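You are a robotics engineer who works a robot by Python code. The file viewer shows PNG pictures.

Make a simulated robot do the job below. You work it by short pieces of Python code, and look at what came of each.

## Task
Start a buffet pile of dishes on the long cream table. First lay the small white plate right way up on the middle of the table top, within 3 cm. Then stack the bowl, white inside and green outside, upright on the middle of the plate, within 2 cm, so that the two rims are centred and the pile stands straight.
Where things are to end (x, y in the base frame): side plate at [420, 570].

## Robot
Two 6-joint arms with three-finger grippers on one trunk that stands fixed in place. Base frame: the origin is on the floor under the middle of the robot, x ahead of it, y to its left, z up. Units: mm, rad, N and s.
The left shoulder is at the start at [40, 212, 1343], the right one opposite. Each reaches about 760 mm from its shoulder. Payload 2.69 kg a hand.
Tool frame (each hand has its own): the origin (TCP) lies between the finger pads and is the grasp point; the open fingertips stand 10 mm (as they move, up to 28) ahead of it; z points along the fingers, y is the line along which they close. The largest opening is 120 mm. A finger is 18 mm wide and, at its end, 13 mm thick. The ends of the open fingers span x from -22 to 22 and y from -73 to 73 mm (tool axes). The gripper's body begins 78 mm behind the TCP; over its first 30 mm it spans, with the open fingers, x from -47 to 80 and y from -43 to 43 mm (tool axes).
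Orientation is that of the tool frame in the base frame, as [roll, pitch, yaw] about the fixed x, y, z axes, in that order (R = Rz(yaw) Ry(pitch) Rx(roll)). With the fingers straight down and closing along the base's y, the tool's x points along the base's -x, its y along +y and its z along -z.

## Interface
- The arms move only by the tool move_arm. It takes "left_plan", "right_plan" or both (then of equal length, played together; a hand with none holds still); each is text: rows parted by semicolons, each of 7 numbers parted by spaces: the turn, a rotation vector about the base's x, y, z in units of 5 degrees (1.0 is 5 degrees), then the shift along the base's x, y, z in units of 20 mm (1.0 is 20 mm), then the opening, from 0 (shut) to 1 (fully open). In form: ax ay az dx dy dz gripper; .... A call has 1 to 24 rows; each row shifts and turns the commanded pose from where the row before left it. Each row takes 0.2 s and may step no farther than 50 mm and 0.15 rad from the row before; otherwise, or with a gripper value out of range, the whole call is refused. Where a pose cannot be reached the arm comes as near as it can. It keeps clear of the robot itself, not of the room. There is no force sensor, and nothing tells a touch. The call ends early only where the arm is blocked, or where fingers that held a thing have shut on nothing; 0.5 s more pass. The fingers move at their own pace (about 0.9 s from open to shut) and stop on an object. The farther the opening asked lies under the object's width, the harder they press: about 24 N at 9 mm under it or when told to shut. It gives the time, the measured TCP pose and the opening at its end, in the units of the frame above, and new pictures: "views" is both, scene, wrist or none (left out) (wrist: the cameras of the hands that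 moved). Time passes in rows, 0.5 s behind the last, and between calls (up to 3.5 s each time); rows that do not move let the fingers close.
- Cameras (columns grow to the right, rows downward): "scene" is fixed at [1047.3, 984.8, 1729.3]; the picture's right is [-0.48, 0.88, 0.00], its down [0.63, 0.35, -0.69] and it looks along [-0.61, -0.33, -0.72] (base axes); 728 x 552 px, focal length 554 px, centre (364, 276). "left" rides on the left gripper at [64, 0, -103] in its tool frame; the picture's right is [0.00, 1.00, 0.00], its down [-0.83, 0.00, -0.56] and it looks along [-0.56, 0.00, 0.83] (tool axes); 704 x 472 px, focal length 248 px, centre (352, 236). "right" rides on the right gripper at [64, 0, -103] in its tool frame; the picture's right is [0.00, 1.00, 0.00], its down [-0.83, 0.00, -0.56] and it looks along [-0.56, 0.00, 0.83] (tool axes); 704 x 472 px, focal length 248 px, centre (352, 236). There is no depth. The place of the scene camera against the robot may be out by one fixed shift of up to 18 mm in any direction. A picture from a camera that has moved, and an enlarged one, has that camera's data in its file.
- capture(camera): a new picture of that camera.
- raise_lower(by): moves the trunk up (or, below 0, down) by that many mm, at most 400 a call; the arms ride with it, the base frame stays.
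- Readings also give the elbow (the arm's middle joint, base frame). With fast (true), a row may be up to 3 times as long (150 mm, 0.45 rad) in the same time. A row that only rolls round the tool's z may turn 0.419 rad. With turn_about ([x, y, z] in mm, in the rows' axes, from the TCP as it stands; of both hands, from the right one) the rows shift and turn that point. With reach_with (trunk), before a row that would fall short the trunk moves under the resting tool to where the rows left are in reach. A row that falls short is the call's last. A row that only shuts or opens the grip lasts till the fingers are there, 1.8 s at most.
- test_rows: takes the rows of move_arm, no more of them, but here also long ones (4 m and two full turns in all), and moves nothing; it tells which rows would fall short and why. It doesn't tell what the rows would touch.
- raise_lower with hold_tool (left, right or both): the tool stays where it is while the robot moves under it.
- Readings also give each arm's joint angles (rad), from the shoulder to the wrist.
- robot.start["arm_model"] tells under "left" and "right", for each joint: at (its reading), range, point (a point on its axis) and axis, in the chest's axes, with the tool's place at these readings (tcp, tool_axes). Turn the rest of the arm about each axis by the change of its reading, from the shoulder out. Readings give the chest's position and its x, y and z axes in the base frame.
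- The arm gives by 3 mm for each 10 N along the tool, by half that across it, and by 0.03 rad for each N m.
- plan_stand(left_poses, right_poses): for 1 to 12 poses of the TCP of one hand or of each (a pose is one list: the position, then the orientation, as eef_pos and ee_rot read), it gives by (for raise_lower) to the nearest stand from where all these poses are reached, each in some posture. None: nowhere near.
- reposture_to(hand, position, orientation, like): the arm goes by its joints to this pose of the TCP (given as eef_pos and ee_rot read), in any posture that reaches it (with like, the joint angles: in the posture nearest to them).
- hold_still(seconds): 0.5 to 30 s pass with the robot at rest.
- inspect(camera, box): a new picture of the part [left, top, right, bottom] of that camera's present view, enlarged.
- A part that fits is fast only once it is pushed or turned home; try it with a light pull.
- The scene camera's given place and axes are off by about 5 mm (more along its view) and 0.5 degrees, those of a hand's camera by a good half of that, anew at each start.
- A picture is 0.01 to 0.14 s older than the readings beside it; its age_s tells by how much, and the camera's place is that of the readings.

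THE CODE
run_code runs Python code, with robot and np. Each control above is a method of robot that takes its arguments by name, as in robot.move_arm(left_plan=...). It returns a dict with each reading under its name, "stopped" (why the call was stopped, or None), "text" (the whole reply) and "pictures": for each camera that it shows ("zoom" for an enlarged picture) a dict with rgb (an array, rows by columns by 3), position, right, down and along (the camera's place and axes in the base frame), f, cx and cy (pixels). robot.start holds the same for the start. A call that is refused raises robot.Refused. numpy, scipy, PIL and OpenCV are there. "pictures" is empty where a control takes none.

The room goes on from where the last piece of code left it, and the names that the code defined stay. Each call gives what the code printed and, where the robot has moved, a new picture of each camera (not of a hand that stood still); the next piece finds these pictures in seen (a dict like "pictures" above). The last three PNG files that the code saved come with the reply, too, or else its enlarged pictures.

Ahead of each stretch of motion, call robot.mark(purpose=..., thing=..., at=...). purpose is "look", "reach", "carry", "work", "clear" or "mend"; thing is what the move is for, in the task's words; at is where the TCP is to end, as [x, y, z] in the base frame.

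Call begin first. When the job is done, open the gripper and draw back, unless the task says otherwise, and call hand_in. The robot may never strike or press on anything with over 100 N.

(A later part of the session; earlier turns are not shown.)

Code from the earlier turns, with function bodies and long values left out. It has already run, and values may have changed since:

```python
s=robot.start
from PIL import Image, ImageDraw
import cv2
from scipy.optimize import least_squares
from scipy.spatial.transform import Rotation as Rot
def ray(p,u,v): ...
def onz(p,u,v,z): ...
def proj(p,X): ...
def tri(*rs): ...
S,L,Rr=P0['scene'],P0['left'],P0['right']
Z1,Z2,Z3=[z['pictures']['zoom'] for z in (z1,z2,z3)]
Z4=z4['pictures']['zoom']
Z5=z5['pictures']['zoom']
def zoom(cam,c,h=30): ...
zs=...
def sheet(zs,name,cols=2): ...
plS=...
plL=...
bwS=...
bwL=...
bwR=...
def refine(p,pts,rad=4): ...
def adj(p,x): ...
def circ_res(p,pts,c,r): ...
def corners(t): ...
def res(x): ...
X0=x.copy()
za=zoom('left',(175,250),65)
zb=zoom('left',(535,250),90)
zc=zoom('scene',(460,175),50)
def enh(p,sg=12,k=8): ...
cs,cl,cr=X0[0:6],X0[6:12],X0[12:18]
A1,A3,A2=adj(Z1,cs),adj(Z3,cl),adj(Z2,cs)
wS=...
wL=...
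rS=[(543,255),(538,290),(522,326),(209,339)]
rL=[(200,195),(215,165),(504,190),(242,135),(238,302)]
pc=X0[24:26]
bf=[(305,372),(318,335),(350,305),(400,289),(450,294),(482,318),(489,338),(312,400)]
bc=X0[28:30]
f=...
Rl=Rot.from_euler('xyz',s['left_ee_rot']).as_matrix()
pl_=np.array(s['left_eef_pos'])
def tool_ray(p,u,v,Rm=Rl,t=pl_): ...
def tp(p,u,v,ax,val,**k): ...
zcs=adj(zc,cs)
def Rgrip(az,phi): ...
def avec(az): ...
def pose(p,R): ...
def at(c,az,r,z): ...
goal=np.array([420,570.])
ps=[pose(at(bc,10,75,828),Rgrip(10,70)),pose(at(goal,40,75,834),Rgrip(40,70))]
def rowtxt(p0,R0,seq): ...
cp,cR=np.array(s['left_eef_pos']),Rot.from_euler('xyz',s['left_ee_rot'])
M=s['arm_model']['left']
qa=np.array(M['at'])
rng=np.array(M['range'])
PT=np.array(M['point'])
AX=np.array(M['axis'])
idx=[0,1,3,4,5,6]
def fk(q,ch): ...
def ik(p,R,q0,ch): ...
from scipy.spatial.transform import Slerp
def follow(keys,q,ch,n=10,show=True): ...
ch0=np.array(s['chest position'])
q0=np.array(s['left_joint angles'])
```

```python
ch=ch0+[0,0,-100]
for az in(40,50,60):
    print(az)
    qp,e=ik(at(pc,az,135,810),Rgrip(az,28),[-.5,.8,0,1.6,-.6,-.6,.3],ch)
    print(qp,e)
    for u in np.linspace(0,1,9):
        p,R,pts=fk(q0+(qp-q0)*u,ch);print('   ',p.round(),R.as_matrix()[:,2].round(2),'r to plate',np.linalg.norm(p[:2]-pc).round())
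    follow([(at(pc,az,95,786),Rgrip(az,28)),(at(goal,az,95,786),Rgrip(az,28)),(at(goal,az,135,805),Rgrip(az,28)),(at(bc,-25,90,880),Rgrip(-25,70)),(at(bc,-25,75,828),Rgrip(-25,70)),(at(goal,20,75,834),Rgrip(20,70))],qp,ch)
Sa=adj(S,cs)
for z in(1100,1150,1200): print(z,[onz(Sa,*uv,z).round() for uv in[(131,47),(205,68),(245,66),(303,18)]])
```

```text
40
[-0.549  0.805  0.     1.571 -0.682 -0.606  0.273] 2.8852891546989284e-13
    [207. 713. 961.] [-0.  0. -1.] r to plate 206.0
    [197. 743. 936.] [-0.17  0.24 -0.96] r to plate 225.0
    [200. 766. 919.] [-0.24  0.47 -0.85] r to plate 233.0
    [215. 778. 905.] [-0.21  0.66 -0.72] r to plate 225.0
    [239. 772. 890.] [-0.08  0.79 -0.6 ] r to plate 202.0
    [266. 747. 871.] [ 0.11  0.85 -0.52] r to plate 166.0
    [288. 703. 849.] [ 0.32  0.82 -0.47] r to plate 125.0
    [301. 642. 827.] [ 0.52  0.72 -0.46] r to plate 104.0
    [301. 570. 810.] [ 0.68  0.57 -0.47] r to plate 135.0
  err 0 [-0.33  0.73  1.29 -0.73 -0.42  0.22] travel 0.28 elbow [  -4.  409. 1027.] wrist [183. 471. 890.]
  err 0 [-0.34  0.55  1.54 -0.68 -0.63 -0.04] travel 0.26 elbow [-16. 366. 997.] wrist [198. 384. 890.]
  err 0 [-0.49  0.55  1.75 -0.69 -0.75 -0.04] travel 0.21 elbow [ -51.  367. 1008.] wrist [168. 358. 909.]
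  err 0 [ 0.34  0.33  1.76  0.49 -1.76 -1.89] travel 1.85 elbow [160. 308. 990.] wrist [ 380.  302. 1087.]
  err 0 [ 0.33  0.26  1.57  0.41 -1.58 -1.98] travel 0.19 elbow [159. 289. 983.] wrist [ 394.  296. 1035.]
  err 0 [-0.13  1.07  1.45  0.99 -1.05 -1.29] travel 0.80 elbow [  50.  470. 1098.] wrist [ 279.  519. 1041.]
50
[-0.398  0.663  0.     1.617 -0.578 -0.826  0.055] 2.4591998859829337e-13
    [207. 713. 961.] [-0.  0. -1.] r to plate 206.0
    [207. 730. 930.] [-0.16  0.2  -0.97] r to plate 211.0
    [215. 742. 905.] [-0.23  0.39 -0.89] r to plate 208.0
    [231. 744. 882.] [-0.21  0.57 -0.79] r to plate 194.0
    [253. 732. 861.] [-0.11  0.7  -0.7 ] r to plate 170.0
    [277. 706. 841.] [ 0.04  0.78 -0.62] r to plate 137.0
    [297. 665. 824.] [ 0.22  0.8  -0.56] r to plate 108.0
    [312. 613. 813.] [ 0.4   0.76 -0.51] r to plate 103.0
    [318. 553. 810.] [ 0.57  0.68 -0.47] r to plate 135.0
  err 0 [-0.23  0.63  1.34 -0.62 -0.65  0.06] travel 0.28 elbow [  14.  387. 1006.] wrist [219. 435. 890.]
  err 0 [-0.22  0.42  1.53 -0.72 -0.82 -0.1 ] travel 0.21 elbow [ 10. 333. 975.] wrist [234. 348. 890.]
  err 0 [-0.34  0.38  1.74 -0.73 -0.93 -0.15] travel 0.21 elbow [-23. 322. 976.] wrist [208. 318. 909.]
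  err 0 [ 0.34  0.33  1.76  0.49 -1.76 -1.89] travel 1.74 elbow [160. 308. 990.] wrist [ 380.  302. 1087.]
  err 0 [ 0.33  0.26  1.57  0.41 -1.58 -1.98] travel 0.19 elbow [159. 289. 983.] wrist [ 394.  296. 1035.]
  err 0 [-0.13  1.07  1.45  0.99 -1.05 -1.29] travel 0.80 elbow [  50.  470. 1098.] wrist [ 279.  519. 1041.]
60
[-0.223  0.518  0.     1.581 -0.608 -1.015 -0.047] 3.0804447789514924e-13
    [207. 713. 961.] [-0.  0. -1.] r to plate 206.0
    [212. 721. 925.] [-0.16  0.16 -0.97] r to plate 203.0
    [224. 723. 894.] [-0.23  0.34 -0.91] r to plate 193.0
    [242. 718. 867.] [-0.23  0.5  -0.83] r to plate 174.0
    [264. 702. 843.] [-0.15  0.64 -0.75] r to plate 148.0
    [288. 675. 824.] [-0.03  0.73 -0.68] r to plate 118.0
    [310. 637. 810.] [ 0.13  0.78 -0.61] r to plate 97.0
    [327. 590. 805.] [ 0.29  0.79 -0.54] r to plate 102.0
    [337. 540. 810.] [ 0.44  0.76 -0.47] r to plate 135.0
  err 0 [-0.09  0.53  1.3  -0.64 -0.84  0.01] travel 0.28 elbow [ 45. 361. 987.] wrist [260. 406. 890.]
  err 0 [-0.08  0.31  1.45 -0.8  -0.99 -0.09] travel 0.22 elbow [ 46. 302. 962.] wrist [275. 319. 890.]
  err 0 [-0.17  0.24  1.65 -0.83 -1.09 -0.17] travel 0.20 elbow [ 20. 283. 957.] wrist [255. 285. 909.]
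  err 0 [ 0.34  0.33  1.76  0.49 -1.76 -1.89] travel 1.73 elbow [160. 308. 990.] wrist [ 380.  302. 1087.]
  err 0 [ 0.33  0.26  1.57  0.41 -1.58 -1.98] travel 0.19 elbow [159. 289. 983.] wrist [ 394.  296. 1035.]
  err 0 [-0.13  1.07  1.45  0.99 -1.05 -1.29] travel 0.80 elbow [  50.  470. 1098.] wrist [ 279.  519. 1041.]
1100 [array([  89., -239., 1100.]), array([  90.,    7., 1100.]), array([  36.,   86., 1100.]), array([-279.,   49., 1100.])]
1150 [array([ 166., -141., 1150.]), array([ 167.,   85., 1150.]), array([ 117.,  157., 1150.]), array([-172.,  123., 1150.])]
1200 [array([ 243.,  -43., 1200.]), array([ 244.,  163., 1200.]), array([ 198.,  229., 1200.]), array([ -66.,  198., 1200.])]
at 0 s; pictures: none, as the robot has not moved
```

```python
def optpath(qA,qB,ch,wj=90,extra=None,N=14):
    us=np.linspace(0,1,N+1)
    def qf(v,u):
        q=qA+(qB-qA)*u; q=q.copy(); q[idx]+=u*(1-u)*(v[:6]+v[6:]*(2*u-1)); return q
    def f(v):
        qs=[qf(v,u) for u in us];F=[fk(q,ch) for q in qs];r=[]
        for i in range(N):
            r+=[F[i+1][0]-F[i][0],180*(F[i+1][1]*F[i][1].inv()).as_rotvec(),wj*(qs[i+1]-qs[i])]
            r.append(2000*np.maximum(0,np.r_[(qs[i]-rng[:,1])[idx],(rng[:,0]-qs[i])[idx]]+0.1))
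            if extra: r.append(extra(us[i],*F[i]))
        return np.concatenate(r)
    v=least_squares(f,np.zeros(12)).x
    return lambda u:qf(v,u)
def ease(n,k=0.25):
    t=(np.arange(n)+.5)/n; v=np.minimum(1,np.minimum(t/k,(1-t)/k)); return np.cumsum(v)/v.sum()
AZ=45;PHI=28
pre=at(pc,AZ,135,808);Rp=Rgrip(AZ,PHI)
qp,e=ik(pre,Rp,[-.5,.8,0,1.6,-.6,-.6,.3],ch)
qf=optpath(q0,qp,ch)
lp,lR,_=fk(q0,ch)
for u in ease(16):
    p,R,pts=fk(qf(u),ch);print(p.round(),R.as_matrix()[:,2].round(2),qf(u)[idx].round(2),'r',np.linalg.norm(p[:2]-pc).round(),'step %.0f %.3f'%(np.linalg.norm(p-lp),(R*lR.inv()).magnitude()));lp,lR=p,R
```

```text
[210. 713. 959.] [-0.01  0.01 -1.  ] [ 0.52  1.3   0.49  0.98 -1.59 -1.02] r 203.0 step 4 0.012
[219. 712. 953.] [-0.02  0.04 -1.  ] [ 0.49  1.28  0.55  0.97 -1.58 -0.98] r 194.0 step 11 0.037
[232. 709. 942.] [-0.04  0.09 -0.99] [ 0.43  1.25  0.65  0.95 -1.55 -0.91] r 180.0 step 17 0.063
[248. 704. 926.] [-0.07  0.17 -0.98] [ 0.34  1.22  0.78  0.91 -1.51 -0.81] r 163.0 step 23 0.093
[263. 696. 908.] [-0.07  0.27 -0.96] [ 0.23  1.18  0.93  0.85 -1.45 -0.71] r 147.0 step 25 0.110
[274. 687. 889.] [-0.05  0.36 -0.93] [ 0.13  1.15  1.07  0.77 -1.38 -0.61] r 134.0 step 24 0.113
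[284. 676. 872.] [-0.01  0.45 -0.89] [ 0.03  1.11  1.2   0.67 -1.31 -0.51] r 123.0 step 23 0.116
[292. 663. 856.] [ 0.06  0.52 -0.85] [-0.07  1.08  1.31  0.55 -1.23 -0.41] r 113.0 step 22 0.119
[299. 649. 843.] [ 0.14  0.58 -0.8 ] [-0.16  1.04  1.41  0.41 -1.15 -0.32] r 106.0 step 21 0.123
[304. 633. 833.] [ 0.24  0.62 -0.75] [-0.25  0.99  1.5   0.25 -1.07 -0.22] r 103.0 step 20 0.127
[309. 616. 826.] [ 0.35  0.64 -0.68] [-0.33  0.94  1.56  0.07 -0.98 -0.13] r 104.0 step 19 0.129
[312. 599. 820.] [ 0.45  0.65 -0.61] [-0.39  0.88  1.6  -0.14 -0.89 -0.04] r 110.0 step 18 0.130
[312. 583. 816.] [ 0.53  0.64 -0.55] [-0.43  0.82  1.61 -0.33 -0.81  0.04] r 118.0 step 16 0.111
[311. 571. 812.] [ 0.59  0.63 -0.5 ] [-0.46  0.77  1.61 -0.49 -0.76  0.1 ] r 127.0 step 13 0.077
[310. 564. 809.] [ 0.62  0.63 -0.48] [-0.47  0.74  1.6  -0.58 -0.72  0.13] r 133.0 step 8 0.045
[309. 561. 808.] [ 0.62  0.62 -0.47] [-0.47  0.73  1.59 -0.61 -0.71  0.15] r 135.0 step 3 0.015
at 0 s; pictures: none, as the robot has not moved
```

```python
robot.mark(purpose='reach',thing='small white plate',at=[float(v) for v in at(pc,AZ,95,786)])
r=robot.raise_lower(by=-100)
print(r['text'])
def st(r): return np.array(r['left_eef_pos']),Rot.from_euler('xyz',r['left_ee_rot']),np.array(r['left_joint angles']),np.array(r['chest position'])
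cp,cR,q,ch=st(r)
def clr(u,p,R,pts):
    tip=p+27*R.as_matrix()[:,2]; d=np.hypot(np.linalg.norm(tip[:2]-pc)-85,tip[2]-781)
    return [3*max(0,(30+min(20,80*(1-u)))-d)]
qp,e=ik(pre,Rp,qp,ch); qs_,_=ik(cp,cR,q,ch)
qf=optpath(qs_,qp,ch,extra=clr)
seq=[]
for u in ease(16):
    p,R,_=fk(qf(u),ch); seq.append((p,R,120-98*min(1,u/0.7)))
    print(p.round(),qf(u)[idx].round(2),round(seq[-1][2]))
plan=rowtxt(cp,cR,seq)
print(max(np.radians(5*np.linalg.norm([float(a) for a in row.split()[:3]])) for row in plan.split(';')))
print(robot.test_rows(left_plan=plan)['text'])
print(robot.test_rows(left_plan=rowtxt(cp,cR,seq+[(at(pc,AZ,95,786),Rp,22),(at(goal,AZ,95,810),Rp,22),(at(goal,AZ,95,786),Rp,22),(at(goal,AZ,135,800),Rp,22)]))['text'])
```

```text
t: 1.8
left_eef_pos: [206.3, 713.1, 959.8]
left_ee_rot: [-3.141, 0.0, -3.141]
left_width: 119.9
left_joint angles: [0.541, 1.3, 0.0, 0.468, 0.972, -1.599, -1.037]
left_elbow: [105.8, 496.2, 1191.0]
right_eef_pos: [440.7, -109.0, 810.6]
right_ee_rot: [3.141, -0.001, -3.141]
right_width: 119.9
right_joint angles: [0.513, -0.264, 0.0, 1.251, -0.234, -1.773, 0.084]
right_elbow: [200.7, -135.9, 1010.5]
trunk travel left (down, up): [-369.0, 129.0]
chest position: [-0.3, 0.0, 1242.2]
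chest axes: [[1.0, 0.0, 0.0001], [0.0, 1.0, -0.0002], [-0.0001, 0.0002, 1.0]]
[210. 713. 958.] [ 0.62  1.28  0.43  0.88 -1.59 -1.06] 119
[220. 712. 952.] [ 0.58  1.26  0.49  0.88 -1.58 -1.01] 114
[234. 710. 943.] [ 0.51  1.23  0.59  0.87 -1.55 -0.94] 107
[250. 705. 929.] [ 0.41  1.2   0.74  0.85 -1.52 -0.83] 97
[265. 698. 914.] [ 0.29  1.17  0.91  0.8  -1.47 -0.72] 85
[276. 688. 900.] [ 0.17  1.14  1.07  0.72 -1.42 -0.61] 73
[285. 676. 886.] [ 0.06  1.11  1.22  0.63 -1.37 -0.5 ] 62
[293. 662. 874.] [-0.05  1.09  1.36  0.51 -1.31 -0.39] 50
[300. 647. 863.] [-0.16  1.06  1.47  0.38 -1.23 -0.29] 38
[307. 630. 855.] [-0.25  1.02  1.56  0.22 -1.15 -0.2 ] 27
[313. 614. 847.] [-0.33  0.97  1.63  0.04 -1.06 -0.1 ] 22
[316. 597. 840.] [-0.39  0.91  1.65 -0.16 -0.96 -0.02] 22
[316. 583. 830.] [-0.43  0.84  1.65 -0.35 -0.85  0.06] 22
[313. 571. 820.] [-0.46  0.78  1.62 -0.49 -0.77  0.11] 22
[310. 564. 811.] [-0.46  0.74  1.6  -0.58 -0.72  0.13] 22
[309. 561. 808.] [-0.47  0.73  1.59 -0.61 -0.71  0.14] 22
0.13379319207972393
every row is in reach
every row is in reach
at 2 s; pictures: scene, right, left
```

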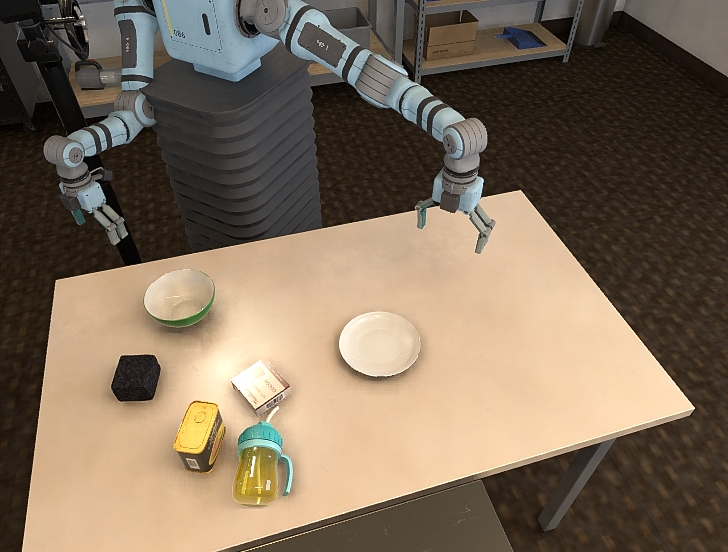

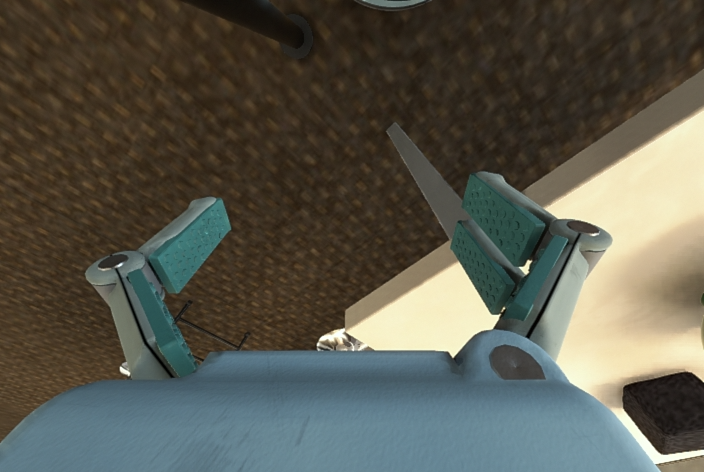

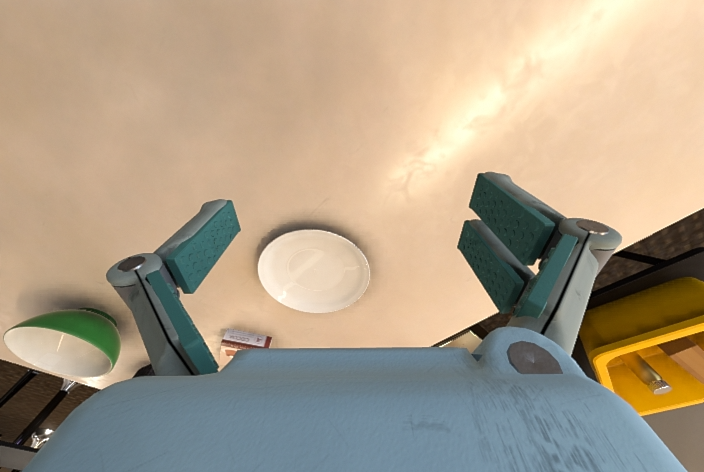

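```python
Y1=zoom('left',(314,271),52);Y2=zoom('left',(62,342),48);Y3=zoom('right',(346,320),40)
sheet([Y1,Y2,Y3],'a.png')
r=robot.move_arm(left_plan=plan,views='both');print(r['text'])
cmd_p,cmd_R=seq[-1][0],seq[-1][1]
def rep(r):
    p,R,q,ch=st(r);print('err',(p-cmd_p).round(1),np.degrees((R*cmd_R.inv()).as_rotvec()).round(2),'w',r['left_width'],'stopped',r['stopped'],'p',p,'q',q,'chest',ch)
rep(r)
```

```text
t: 5.3
left_eef_pos: [309.6, 561.4, 805.3]
left_ee_rot: [2.056, 0.002, 2.361]
left_width: 21.9
left_joint angles: [-0.461, 0.716, 0.0, 1.576, -0.63, -0.703, 0.15]
left_elbow: [-35.5, 405.3, 1032.2]
right_eef_pos: [440.3, -109.1, 809.7]
right_ee_rot: [3.141, -0.001, -3.141]
right_width: 119.9
right_joint angles: [0.513, -0.262, 0.0, 1.25, -0.232, -1.772, 0.084]
right_elbow: [200.7, -135.9, 1010.5]
left joints allow a turn about the tool's z of: [3.142, -2.793]
trunk travel left (down, up): [-369.0, 129.0]
chest position: [-0.2, -0.1, 1242.3]
chest axes: [[1.0, 0.0, -0.0001], [0.0, 1.0, -0.0002], [0.0001, 0.0002, 1.0]]
err [ 0.2  0.2 -2.7] [ 0.06 -0.22  0.28] w 21.9 stopped None p [309.6 561.4 805.3] q [-0.461  0.716  0.     1.576 -0.63  -0.703  0.15 ] chest [  -0.2   -0.1 1242.3]
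at 5 s; pictures: scene, left, a.png
```

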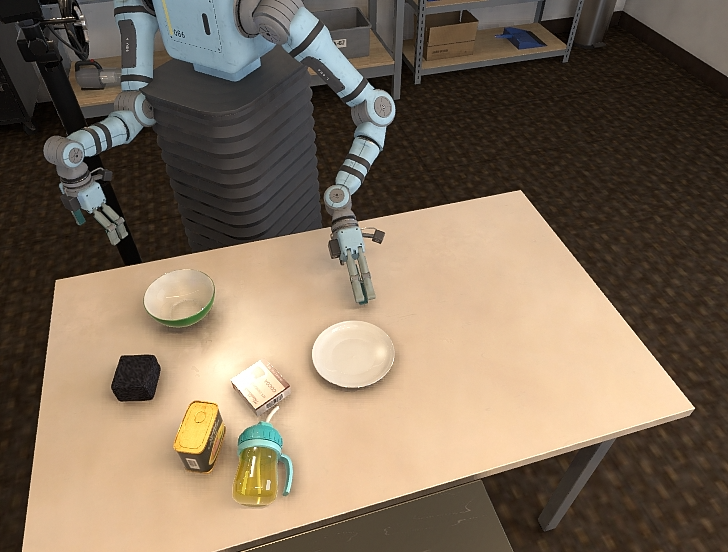

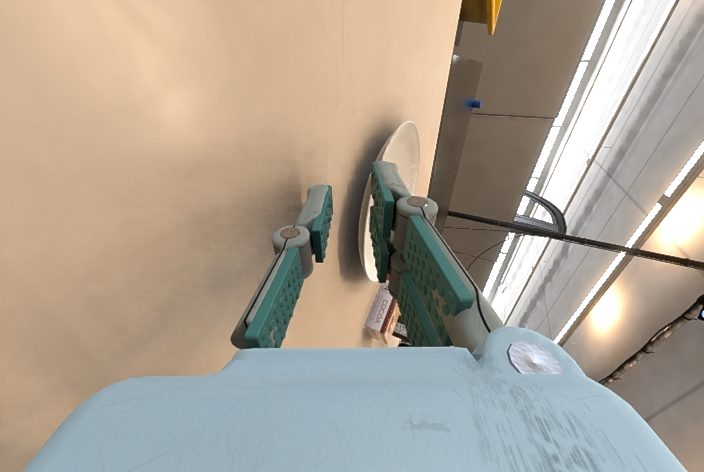

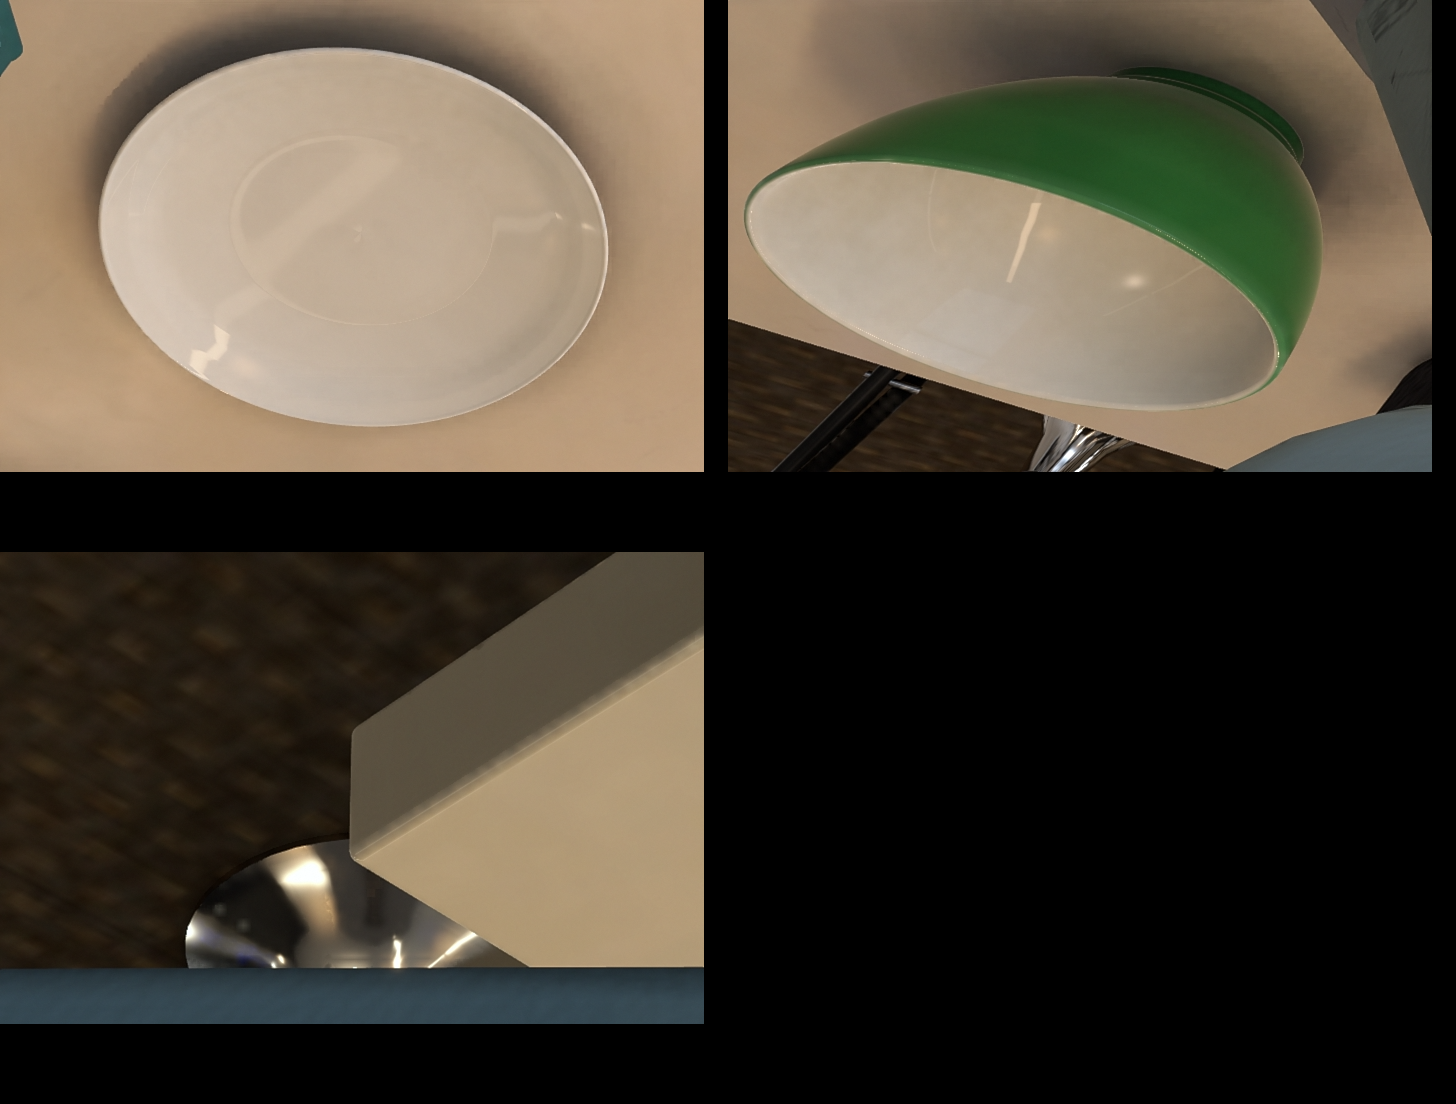

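```python
def tipz(w): return -81+np.sqrt(59.4**2-(w/2-17.5)**2)+50
for p,R,w in seq:
    pts=np.array([[x_,sg*(w_/2+t),tipz(w_)] for x_ in(-22,22) for sg in(-1,1) for t in(0,13) for w_ in(w,min(120,w+25))]);W=R.apply(pts)+p
    print(np.hypot(np.maximum(0,np.linalg.norm(W[:,:2]-pc,axis=1)-85),W[:,2]-781).min().round(),end=' ')
V1=zoom('scene',(353,354),48);V2=zoom('left',(385,200),95)
V0=robot.capture(camera='scene')['pictures']['scene']
d=np.abs(cv2.GaussianBlur(V0['rgb'].astype(float),(0,0),1)-cv2.GaussianBlur(S['rgb'].astype(float),(0,0),1))
sheet([V1,V2],'a.png');Image.fromarray(np.clip(d*4,0,255).astype(np.uint8)).save('b.png')
print(onz(Sa,353.5,354,780.5))
```

```text
187.0 174.0 154.0 129.0 104.0 82.0 64.0 48.0 35.0 27.0 21.0 19.0 22.0 26.0 30.0 32.0 [457.467 623.209 780.5  ]
at 5 s; pictures: a.png, b.png
```

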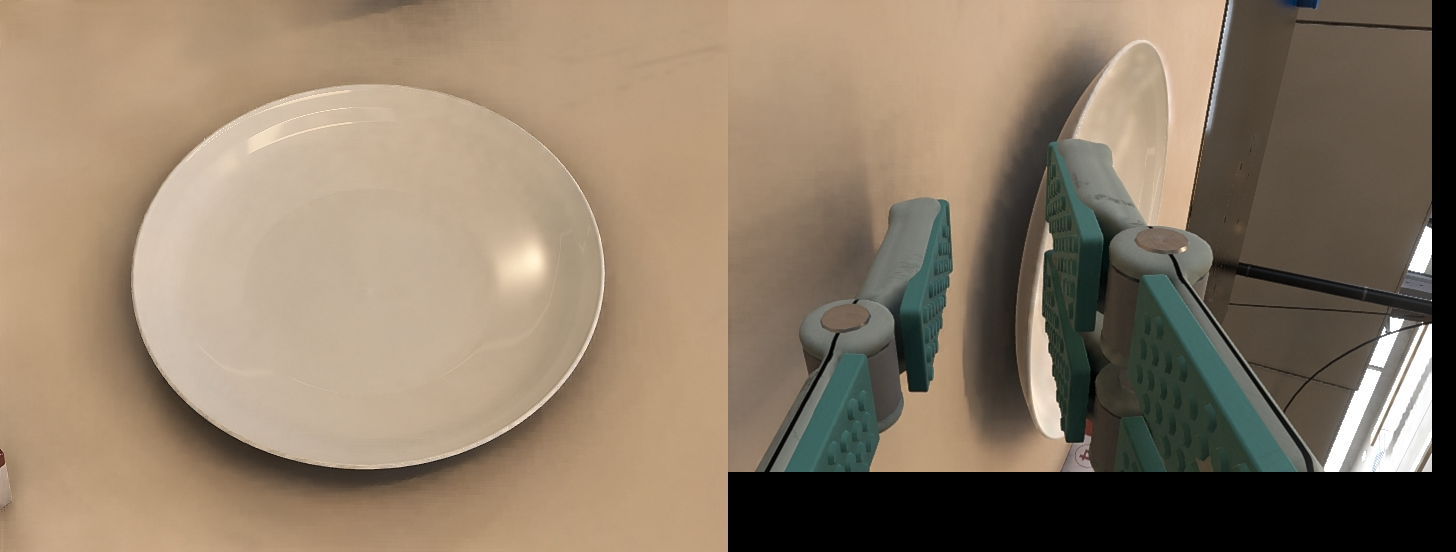

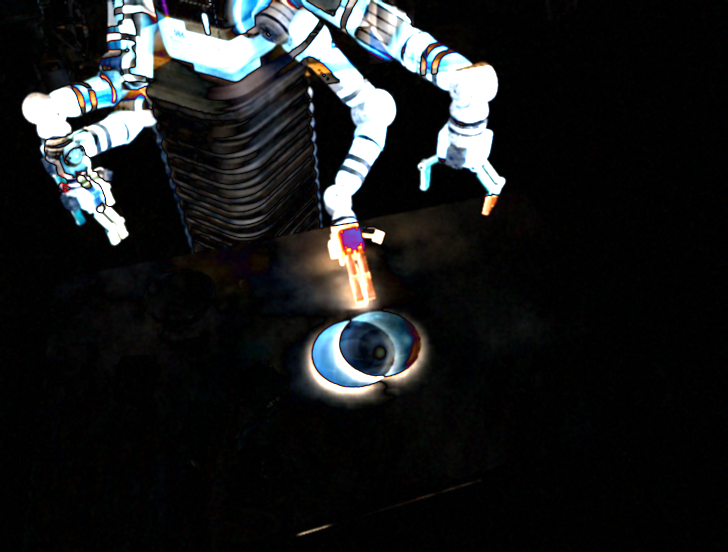

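```python
def adjc(p,x):
    B=np.c_[p['right'],p['down'],p['along']]
    return adj(p,np.r_[B@x[:3],B@x[3:]])
p2S=[(131,280),(140,226),(170,172),(220,127),(290,95),(360,84),(430,90),(500,117),(555,160),(592,215),(605,272),(596,330),(562,388),(505,435),(440,461),(370,469),(300,460),(235,434),(180,390),(144,336)]
p2L=[(414,40),(432,52),(440,90),(440,130),(436,170),(430,210),(392,52),(370,82),(352,116),(317,185),(307,240),(301,300),(300,360),(304,410),(322,438)]
plY=[(99,222),(112,163),(160,104),(240,60),(330,47),(420,57),(500,88),(565,140),(600,200),(608,250),(592,315),(540,375),(460,414),(375,427),(290,417),(210,386),(145,336),(110,280)]
bwY=[(16,218),(30,187),(80,167),(160,160),(250,171),(340,195),(420,226),(490,268),(535,315),(553,358),(535,390),(480,407),(410,409),(320,398),(230,371),(150,338),(80,298),(32,255)]
def res2(x):
    cs,cl,cr=x[0:6],x[6:12],x[12:18];t=x[18:24];pl=x[24:28];bw=x[28:32];p2=[x[32],x[33],pl[2]]
    A,B,C,D=corners(t)
    r=[cs[:3]/11,cs[3:]/0.007,cl[:3]/3,cl[3:]/0.005,cr[:3]/3,cr[3:]/0.005]
    for p,c,X,uv in[(zs[0],cs,A,(335,276)),(zs[1],cs,B,(366,277)),(zs[2],cs,C,(529,271)),(zs[3],cl,A,(23,238)),(zs[4],cl,C,(686,241)),(zs[5],cr,A,(348,253)),(Y3,cr,A,(351,307))]:
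        r.append((proj(adjc(p,c),X)[0]-uv)/4)
    for p,c,pts,C_,rad,sg in[(Z1,cs,plS,pl[:3],pl[3],2),(Z3,cl,plL,pl[:3],pl[3],3),(Y1,cl,plY,pl[:3],pl[3],4),(V1,cs,p2S,p2,pl[3],2),(V2,cl,p2L,p2,pl[3],3),
        (Z2,cs,bwS,bw[:3],bw[3],3),(Z5,cl,bwL,bw[:3],bw[3],4),(Z4,cr,bwR,bw[:3],bw[3],4),(Y2,cl,bwY,bw[:3],bw[3],5)]:
        r.append(circ_res(adjc(p,c),pts,C_,rad)/sg)
    return np.concatenate(r)
x0=np.r_[np.zeros(18),X0[18:],457,623]
sol=least_squares(res2,x0,x_scale=np.r_[[1,1,1,.001,.001,.001]*3,1,1,1,.001,np.ones(12)]);X1=x=sol.x
print(x[:18].reshape(3,6));print('table',x[18:24]);print('plate',x[24:28],x[32:]);print('bowl',x[28:32]);print(sol.cost,abs(sol.fun).max())
print(np.sqrt(np.diag(np.linalg.inv(sol.jac.T@sol.jac))))
cs,cl,cr=x[0:6],x[6:12],x[12:18]
cp,cR,q,ch=st(r)
k=dict(Rm=cR.as_matrix(),t=cp)
V2a=adjc(V2,cl)
print('single tip',tp(V2a,219,201,0,9,**k),tp(V2a,224,270,0,-9,**k),'back',tp(V2a,163,207,0,7,**k),'double tip',tp(V2a,321,143,0,22,**k),tp(V2a,317,252,0,-4,**k))
print('single base',tp(V2a,192,313,0,9,**k),tp(V2a,200,390,0,-9,**k),'double base',tp(V2a,357,236,0,22,**k),tp(V2a,351,330,0,4,**k),tp(V2a,338,441,0,-22,**k))
bc=x[28:30]
f=least_squares(lambda c:circ_res(adjc(Y2,cl),[(392,70),(420,66),(470,73),(520,94),(560,122),(575,148)],[*bc,c[0]],c[1]),[762,38]);print('bowl foot',f.x,f.fun)
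V3=zoom('left',(385,160),45)
```

```text
[[-11.044  -2.098  16.909   0.004  -0.001   0.002]
 [  0.697   2.436  -1.895   0.      0.002   0.002]
 [  1.762   3.499  -0.091  -0.003   0.      0.003]]
table [ 419.189  573.42   763.176    2.357 1223.341  719.586]
plate [405.921 656.238 784.12   84.979] [454.935 620.529]
bowl [530.149 233.481 833.053  74.331]
27.73112305215706 2.8544233376897257
[3.579 3.738 3.629 0.003 0.003 0.002 0.991 0.799 2.046 0.003 0.002 0.003 2.316 1.89  2.064 0.004 0.004 0.003 1.65  1.718 1.587 0.003 3.353 2.799
 1.281 0.942 1.206 0.26  2.053 1.439 1.326 0.318 1.359 0.931]
single tip [  9.    -11.18   25.028] [ -9.    -11.007  25.826] back [  7.    -24.175  26.636] double tip [22.    11.167 24.619] [-4.    11.237 25.122]
single base [  9.    -12.445 -21.459] [ -9.    -12.652 -19.178] double base [ 22.     13.395 -20.603] [  4.     13.791 -19.375] [-22.     12.995 -19.159]
bowl foot [764.961  34.556] [-0.318 -0.737 -0.777  0.691  0.048  0.791]
at 5 s; pictures: 038_zoom.png
```

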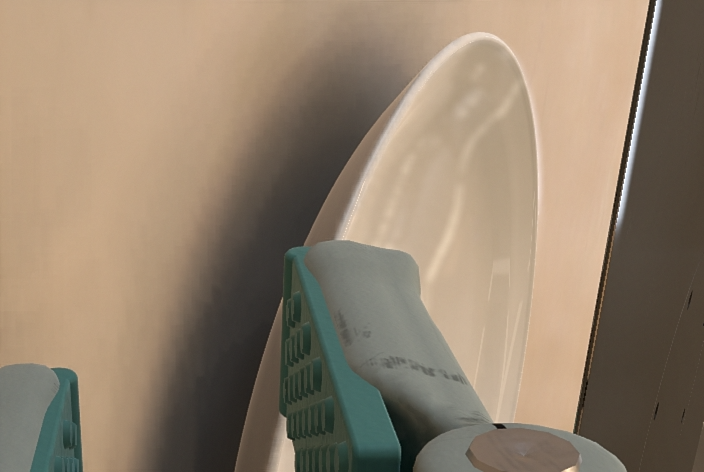

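```python
pc=X1[32:34];TZ=763.3
V3a=adjc(V3,cl)
sil=[(V3a,u) for u in[(410,82),(380,117),(350,160),(325,203),(305,243),(280,303),(262,355),(248,410),(235,470)]]+[(V2a,u) for u in[(293,260),(288,320),(290,370),(298,412)]]
for z in np.arange(764,786,2.):
    print(z,round(z-TZ,1),np.array([np.linalg.norm(onz(p,*u,z)[:2]-pc) for p,u in sil]).round(1))
def draw(p,circs):
    im=Image.fromarray(p['rgb']);d=ImageDraw.Draw(im)
    for c,z,rad in circs:
        th=np.linspace(0,2*np.pi,120)
        for u,v in proj(p,np.c_[c[0]+rad*np.cos(th),c[1]+rad*np.sin(th),np.full_like(th,z)]): d.ellipse([u-1,v-1,u+1,v+1],fill='red')
    return {'rgb':np.array(im)}
sheet([draw(V3a,[(pc,784.1,85)]),draw(V2a,[(pc,784.1,85)])],'a.png')
Y2a=adjc(Y2,cl);Z2a=adjc(Z2,cs)
silb=[(Y2a,u) for u in[(80,155),(150,122),(220,97),(290,82),(360,76),(420,80),(480,99),(540,131),(575,168),(594,240),(585,305),(566,350)]]
for z in np.arange(772,834,5.):
    print(z,np.array([np.linalg.norm(onz(p,*u,z)[:2]-bc) for p,u in silb]).round(1))
```

```text
764.0 0.7 [78.9 69.  61.3 56.3 53.2 50.2 48.8 47.4 47.3 48.8 52.2 62.3 80.9]
766.0 2.7 [77.3 68.8 62.5 58.6 56.3 54.2 53.4 52.3 52.2 53.5 55.6 63.4 79.4]
768.0 4.7 [76.2 69.1 64.1 61.3 59.7 58.4 58.  57.1 57.  58.2 59.3 65.1 78.4]
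770.0 6.7 [75.6 69.9 66.2 64.3 63.4 62.8 62.6 61.9 61.8 63.  63.1 67.1 77.9]
772.0 8.7 [75.5 71.1 68.6 67.6 67.2 67.2 67.3 66.8 66.7 67.8 67.2 69.5 77.8]
774.0 10.7 [75.9 72.8 71.4 71.1 71.3 71.7 72.  71.6 71.5 72.5 71.4 72.3 78.3]
776.0 12.7 [76.8 74.9 74.5 74.8 75.4 76.2 76.8 76.5 76.4 77.3 75.6 75.3 79.2]
778.0 14.7 [78.2 77.4 77.9 78.8 79.7 80.8 81.5 81.3 81.2 82.1 80.  78.7 80.6]
780.0 16.7 [80.  80.3 81.5 82.9 84.1 85.4 86.3 86.2 86.1 87.  84.5 82.2 82.4]
782.0 18.7 [82.3 83.4 85.3 87.1 88.5 90.1 91.1 91.  91.  91.8 89.  86.  84.6]
784.0 20.7 [84.9 86.8 89.3 91.4 93.  94.8 95.9 95.9 95.8 96.6 93.6 90.  87.2]
772.0 [146.8 107.2  75.9  53.3  40.3  36.5  34.   35.3  39.1  64.7 108.7 147.9]
777.0 [136.1  98.4  69.9  51.7  44.3  44.5  43.8  44.3  44.4  60.5  99.9 137.2]
782.0 [125.6  90.3  65.4  52.2  50.2  53.2  53.7  53.6  51.1  58.   91.8 126.8]
787.0 [115.6  83.1  62.5  54.8  57.3  62.2  63.5  63.1  58.9  57.6  84.6 116.8]
792.0 [106.2  77.   61.5  59.3  65.3  71.6  73.4  72.8  67.3  59.3  78.4 107.4]
797.0 [97.5 72.3 62.6 65.2 73.8 81.  83.3 82.5 76.2 62.8 73.7 98.7]
802.0 [89.6 69.4 65.6 72.3 82.7 90.7 93.2 92.3 85.3 67.9 70.7 90.8]
807.0 [ 83.   68.5  70.3  80.1  91.9 100.3 103.1 102.1  94.7  74.4  69.6  84.2]
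812.0 [ 77.9  69.6  76.3  88.6 101.4 110.1 113.  111.9 104.2  81.7  70.5  79. ]
817.0 [ 74.5  72.6  83.4  97.5 110.9 119.9 123.  121.8 113.9  89.8  73.3  75.6]
822.0 [ 73.2  77.3  91.4 106.7 120.6 129.7 132.9 131.6 123.6  98.5  77.9  74.2]
827.0 [ 74.   83.4  99.9 116.1 130.4 139.6 142.8 141.5 133.4 107.6  83.9  74.9]
832.0 [ 76.9  90.7 109.  125.8 140.3 149.5 152.7 151.4 143.2 117.   91.   77.7]
at 5 s; pictures: a.png
```

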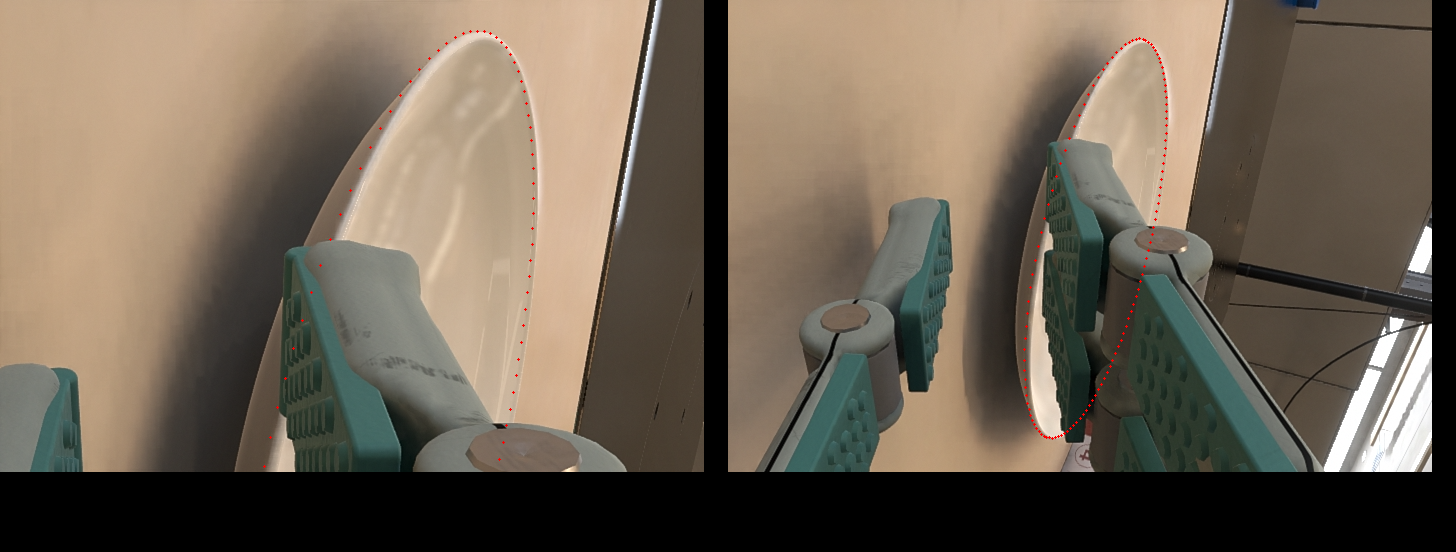

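```python
c=robot.capture(camera='left');print(c['text'][:300])
AZ=33;PHI=34;Rg=Rgrip(AZ,PHI)
G=at(pc,AZ,75,TZ+12)-Rg.apply([0,-11,27]);print(G)
follow([(G,Rg),(at(goal,40,91,797),Rgrip(40,PHI))],q,ch)
def bez(P,u):
    P=[np.array(p,float) for p in P]
    while len(P)>1: P=[a+(b-a)*u for a,b in zip(P[:-1],P[1:])]
    return P[0]
def sl(R0,R1,u): return Rot.from_rotvec((R1*R0.inv()).as_rotvec()*np.clip(u,0,1))*R0
def go(seq,views='both'):
    global r,cmd_p,cmd_R,cp,cR,q,ch
    plan=rowtxt(cp,cR,seq);t=robot.test_rows(left_plan=plan)['text']
    if 'every row' not in t: print('NOT RUN',t);return False
    r=robot.move_arm(left_plan=plan,views=views);cmd_p,cmd_R=seq[-1][:2];rep(r);cp,cR,q,ch=st(r);return r['stopped'] is None
if 'left_eef_pos' in c: cp,cR,q,ch=st(c)
E=G-18*avec(AZ)+[0,0,2]
robot.mark(purpose='reach',thing='small white plate',at=[float(v) for v in G])
go([(bez([cp,E-15*avec(AZ)+[0,0,2],E],u),sl(cR,Rg,u),22) for u in ease(6,.3)])
W1=zoom('left',(352,215),70);W2=zoom('scene',(353,345),55);sheet([W1,W2],'a.png')
```

```text
taken
[378.421 570.84  799.518]
  err 0 [-0.23  0.77  1.35 -0.14 -0.41 -0.41] travel 0.56 elbow [  18.  416. 1031.] wrist [225. 471. 923.]
  err 0 [-0.34  0.64  1.63 -0.37 -0.72 -0.24] travel 0.31 elbow [ -12.  386. 1011.] wrist [210. 394. 920.]
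err [ 0.2 -1.5  1.7] [ 0.09  0.39 -0.27] w 21.9 stopped None p [363.5 559.5 803.2] q [-0.326  0.796  0.     1.456 -0.204 -0.464 -0.305] chest [  -0.1    0.1 1242.3]
at 7 s; pictures: scene, left, a.png
```

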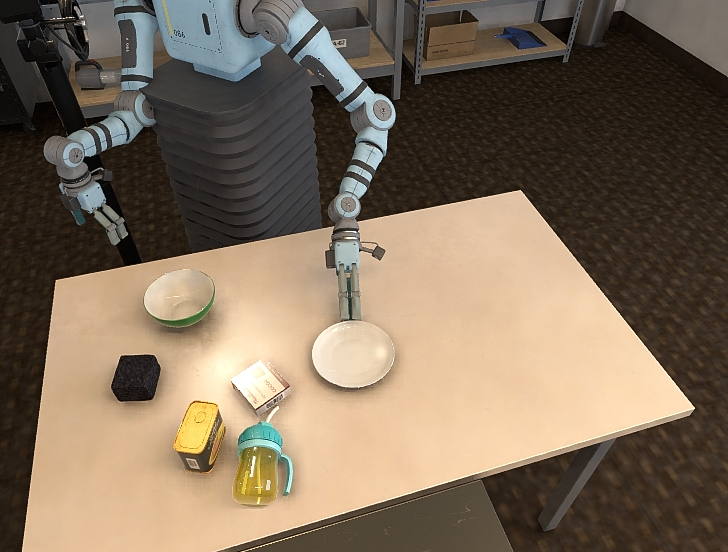

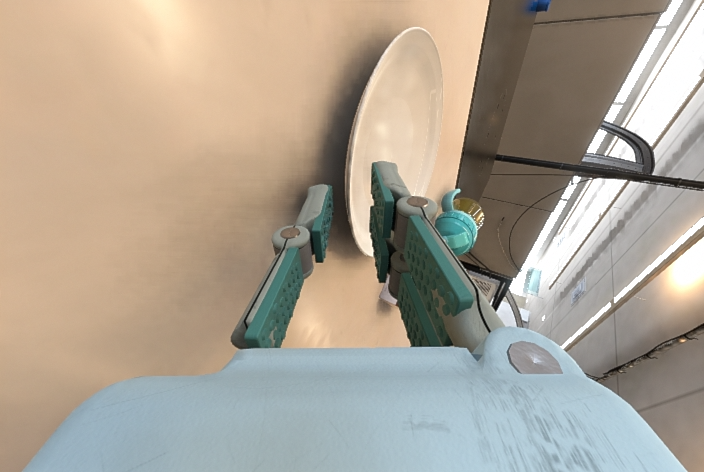

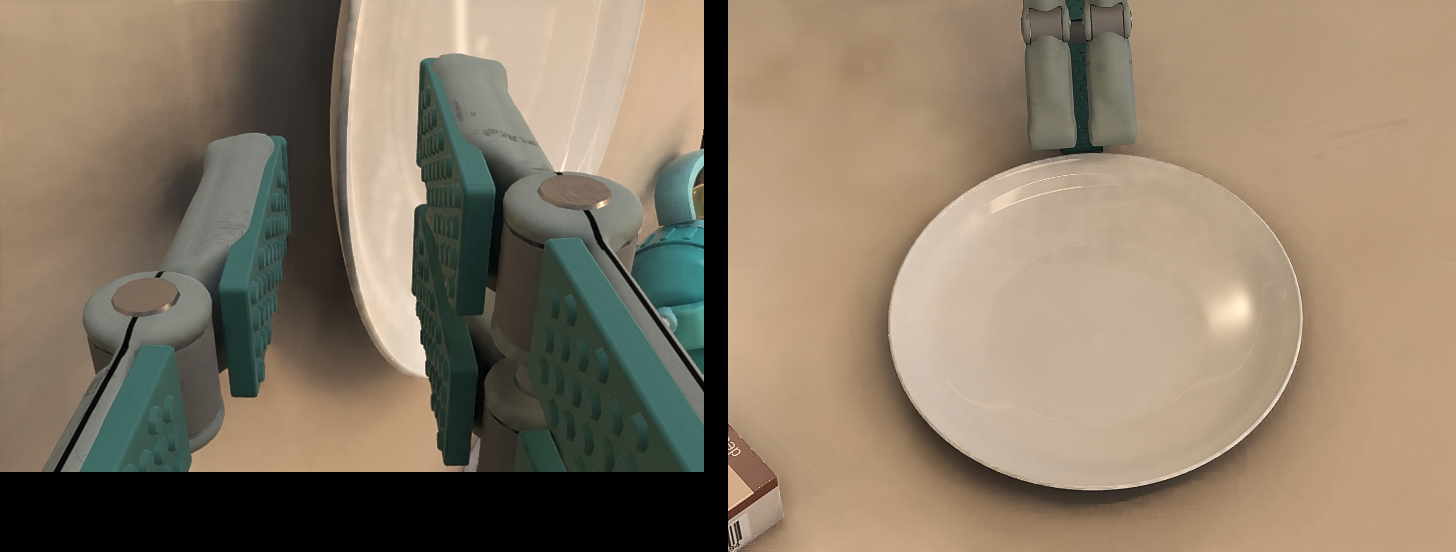

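```python
W3=zoom('left',(390,145),125);W3a=adjc(W3,cl);W1a=adjc(W1,cl);W2a=adjc(W2,cs)
k=dict(Rm=cR.as_matrix(),t=cp)
for nm,uv,xx in[('pad tip',(286,138),9),('pad tip',(290,226),-9),('back',(207,145),7),('upper',(422,60),22),('upper',(416,207),-4)]:
    t=tp(W1a,*uv,0,xx,**k);w=cR.apply(t)+cp;print(nm,t,'r',(pc-w[:2])@avec(AZ)[:2],'z',w[2])
print('scene proj of upper tips',proj(W2a,cR.apply([[22,13,27],[-22,13,27],[22,23,26],[-22,23,26]])+cp))
sheet([draw(W3a,[(pc,784.1,85)]),draw(W1a,[(pc,784.1,85)]),draw(W2a,[(pc,784.1,85)]),W3],'a.png')
```

```text
pad tip [  9.    -11.048  28.133] r 92.85344097942918 z 778.2728279889282
pad tip [ -9.    -11.363  30.296] r 91.3293551124675 z 776.7037312009728
back [  7.    -24.915  30.077] r 99.06595558295268 z 765.7085177750799
upper [22.    11.486 28.584] r 79.7295742593459 z 796.7039911347928
upper [-4.    11.411 27.836] r 80.512893846246 z 796.9335396628401
scene proj of upper tips [[404.062 137.214]
 [301.406 143.225]
 [404.564 132.627]
 [301.067 138.68 ]]
at 7 s; pictures: a.png
```

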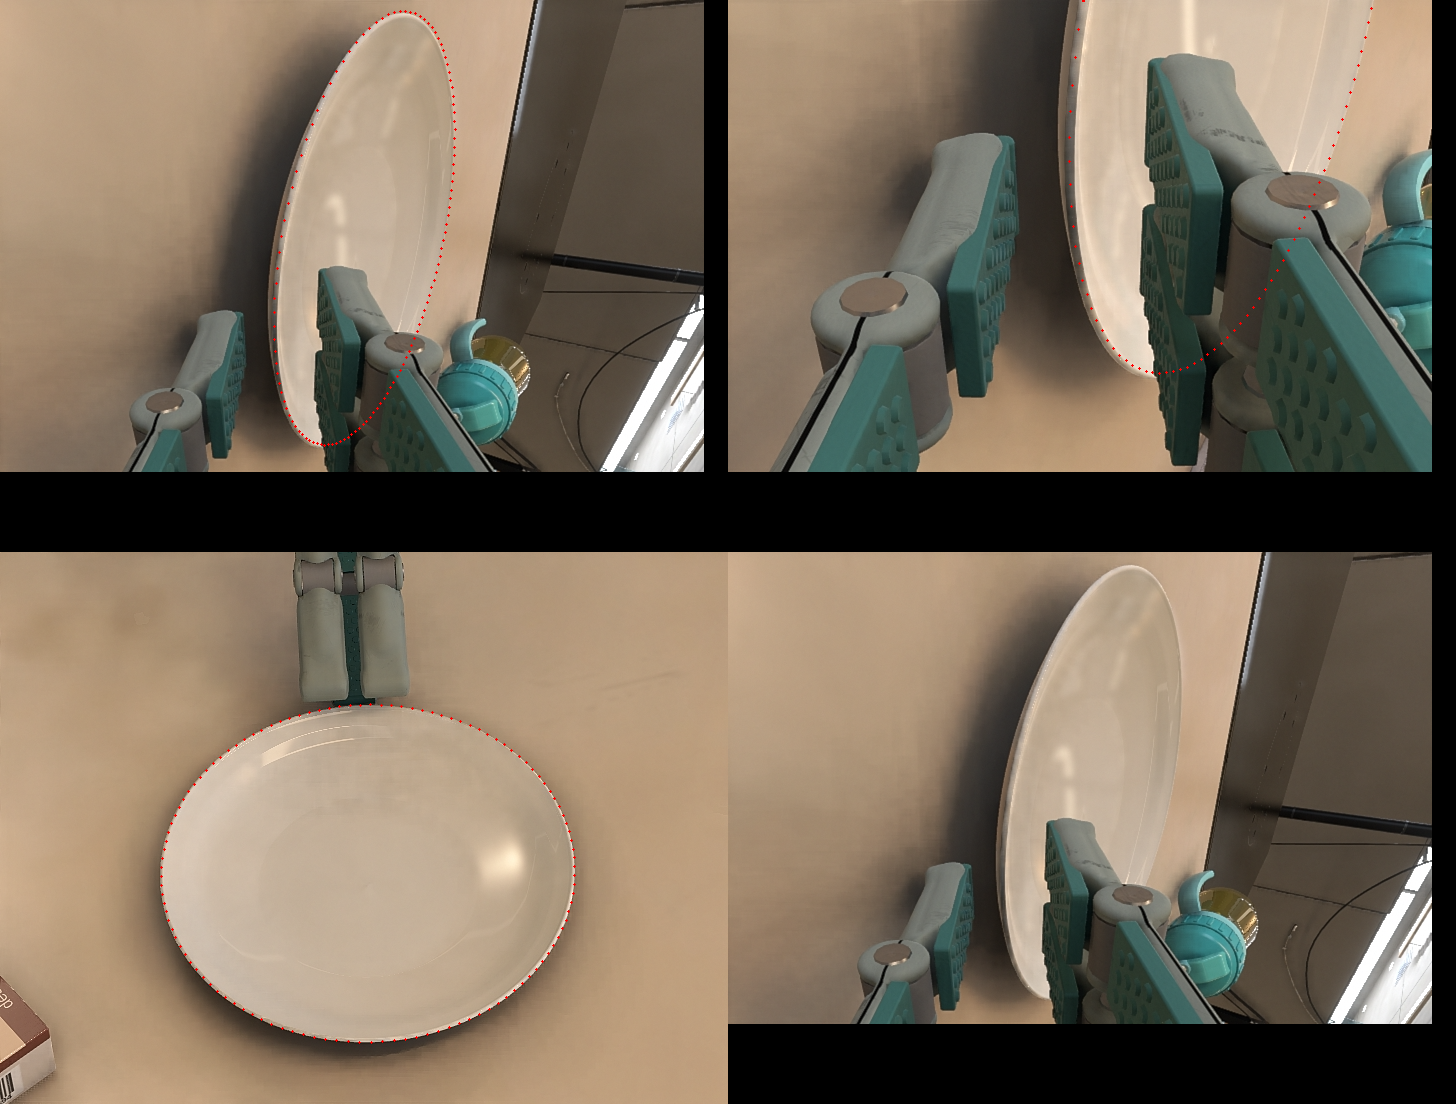

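```python
a=avec(AZ);lat=np.array([-a[1],a[0],0])
G=cp+17.5*a+[0,0,-2.3]+lat*((np.r_[pc,0]-cp)@lat)*0.8
robot.mark(purpose='reach',thing='small white plate',at=[float(v) for v in G])
R_=cR
seq=[(bez([cp,G-8*a,G],u),R_,22) for u in ease(4,.3)]+[(G,R_,0)]
go(seq)
W1=zoom('left',(370,160),130);W2=zoom('scene',(353,345),55);sheet([W1,W2],'a.png')
```

```text
err [-0.2 -0.1  1.3] [-0.05 -0.03  0.  ] w 4.9 stopped None p [377.4 569.9 802.2] q [-0.25   0.78   0.     1.374 -0.131 -0.428 -0.414] chest [  -0.1    0.1 1242.3]
at 9 s; pictures: scene, left, a.png
```

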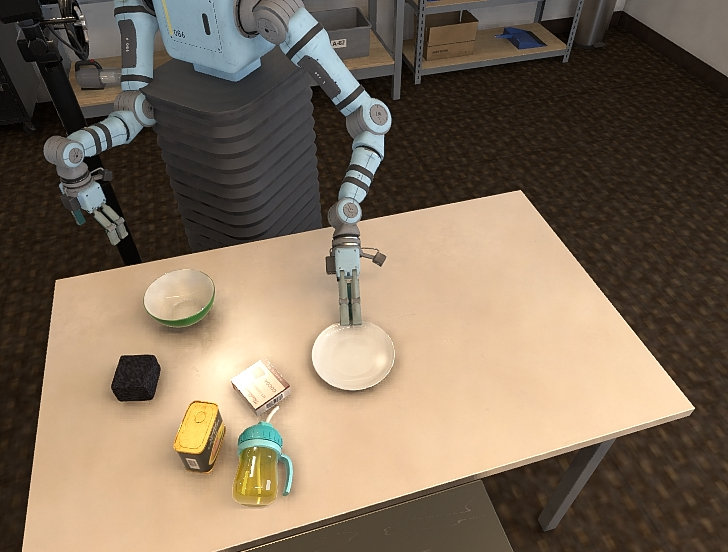

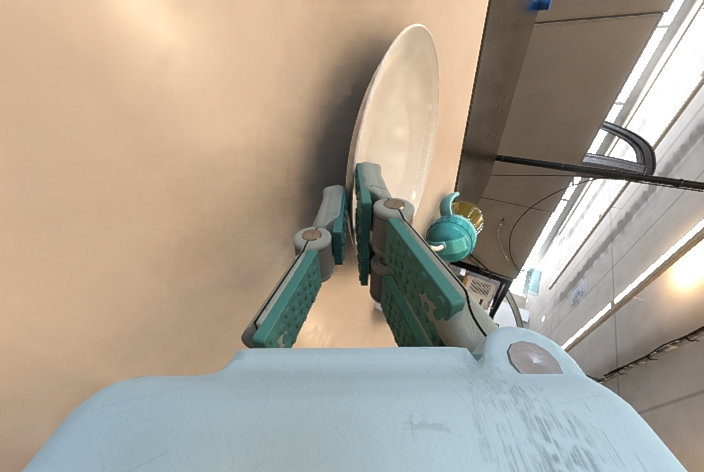

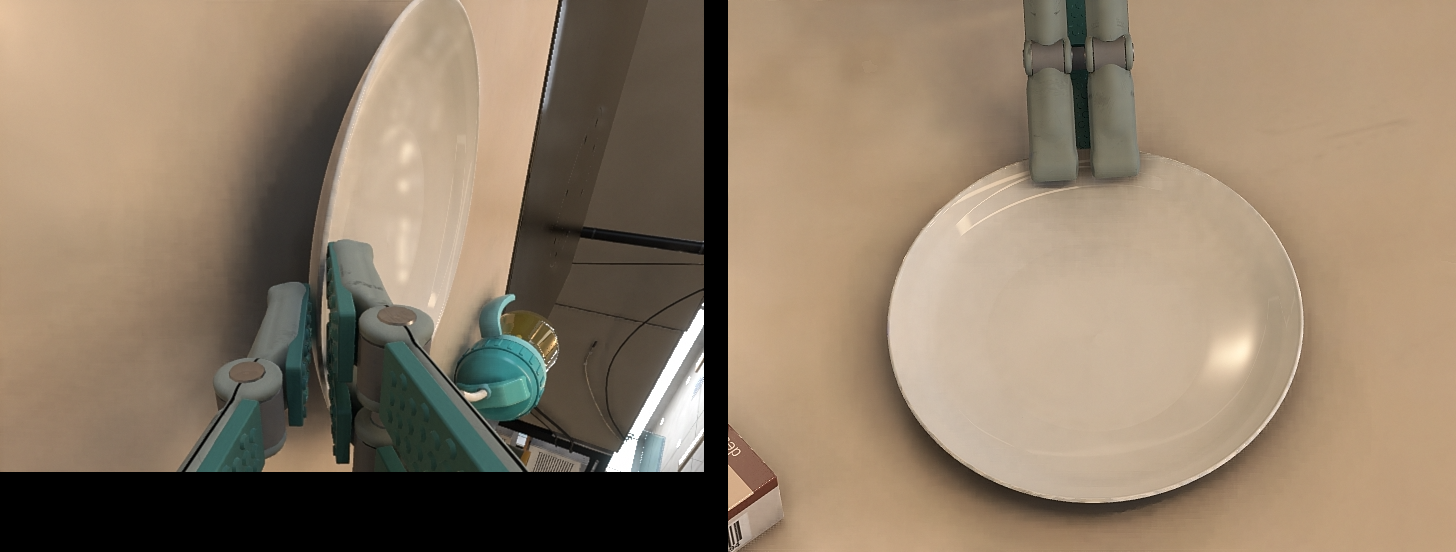

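```python
G0=cp.copy()
D=np.r_[goal-(pc+2.5*a[:2]),0]
robot.mark(purpose='carry',thing='small white plate',at=[float(v) for v in G0+D+[0,0,-5]])
E=G0+D+[0,0,22]
go([(bez([cp,cp+[0,0,30],E-0.4*D+[0,0,10],E],u),cR,0) for u in ease(8,.35)])
W1=zoom('left',(370,145),140);W2=zoom('scene',proj(adjc(S,cs),[420,570,805])[0],55);sheet([W1,W2],'a.png')
```

```text
err [ 1.1  1.9 -2.8] [ 0.12 -0.19 -0.06] w 5.7 stopped None p [341.5 519.9 821.4] q [-0.487  0.82   0.     1.726 -0.309 -0.646 -0.161] chest [   0.2    0.4 1242.3]
at 11 s; pictures: scene, left, a.png
```

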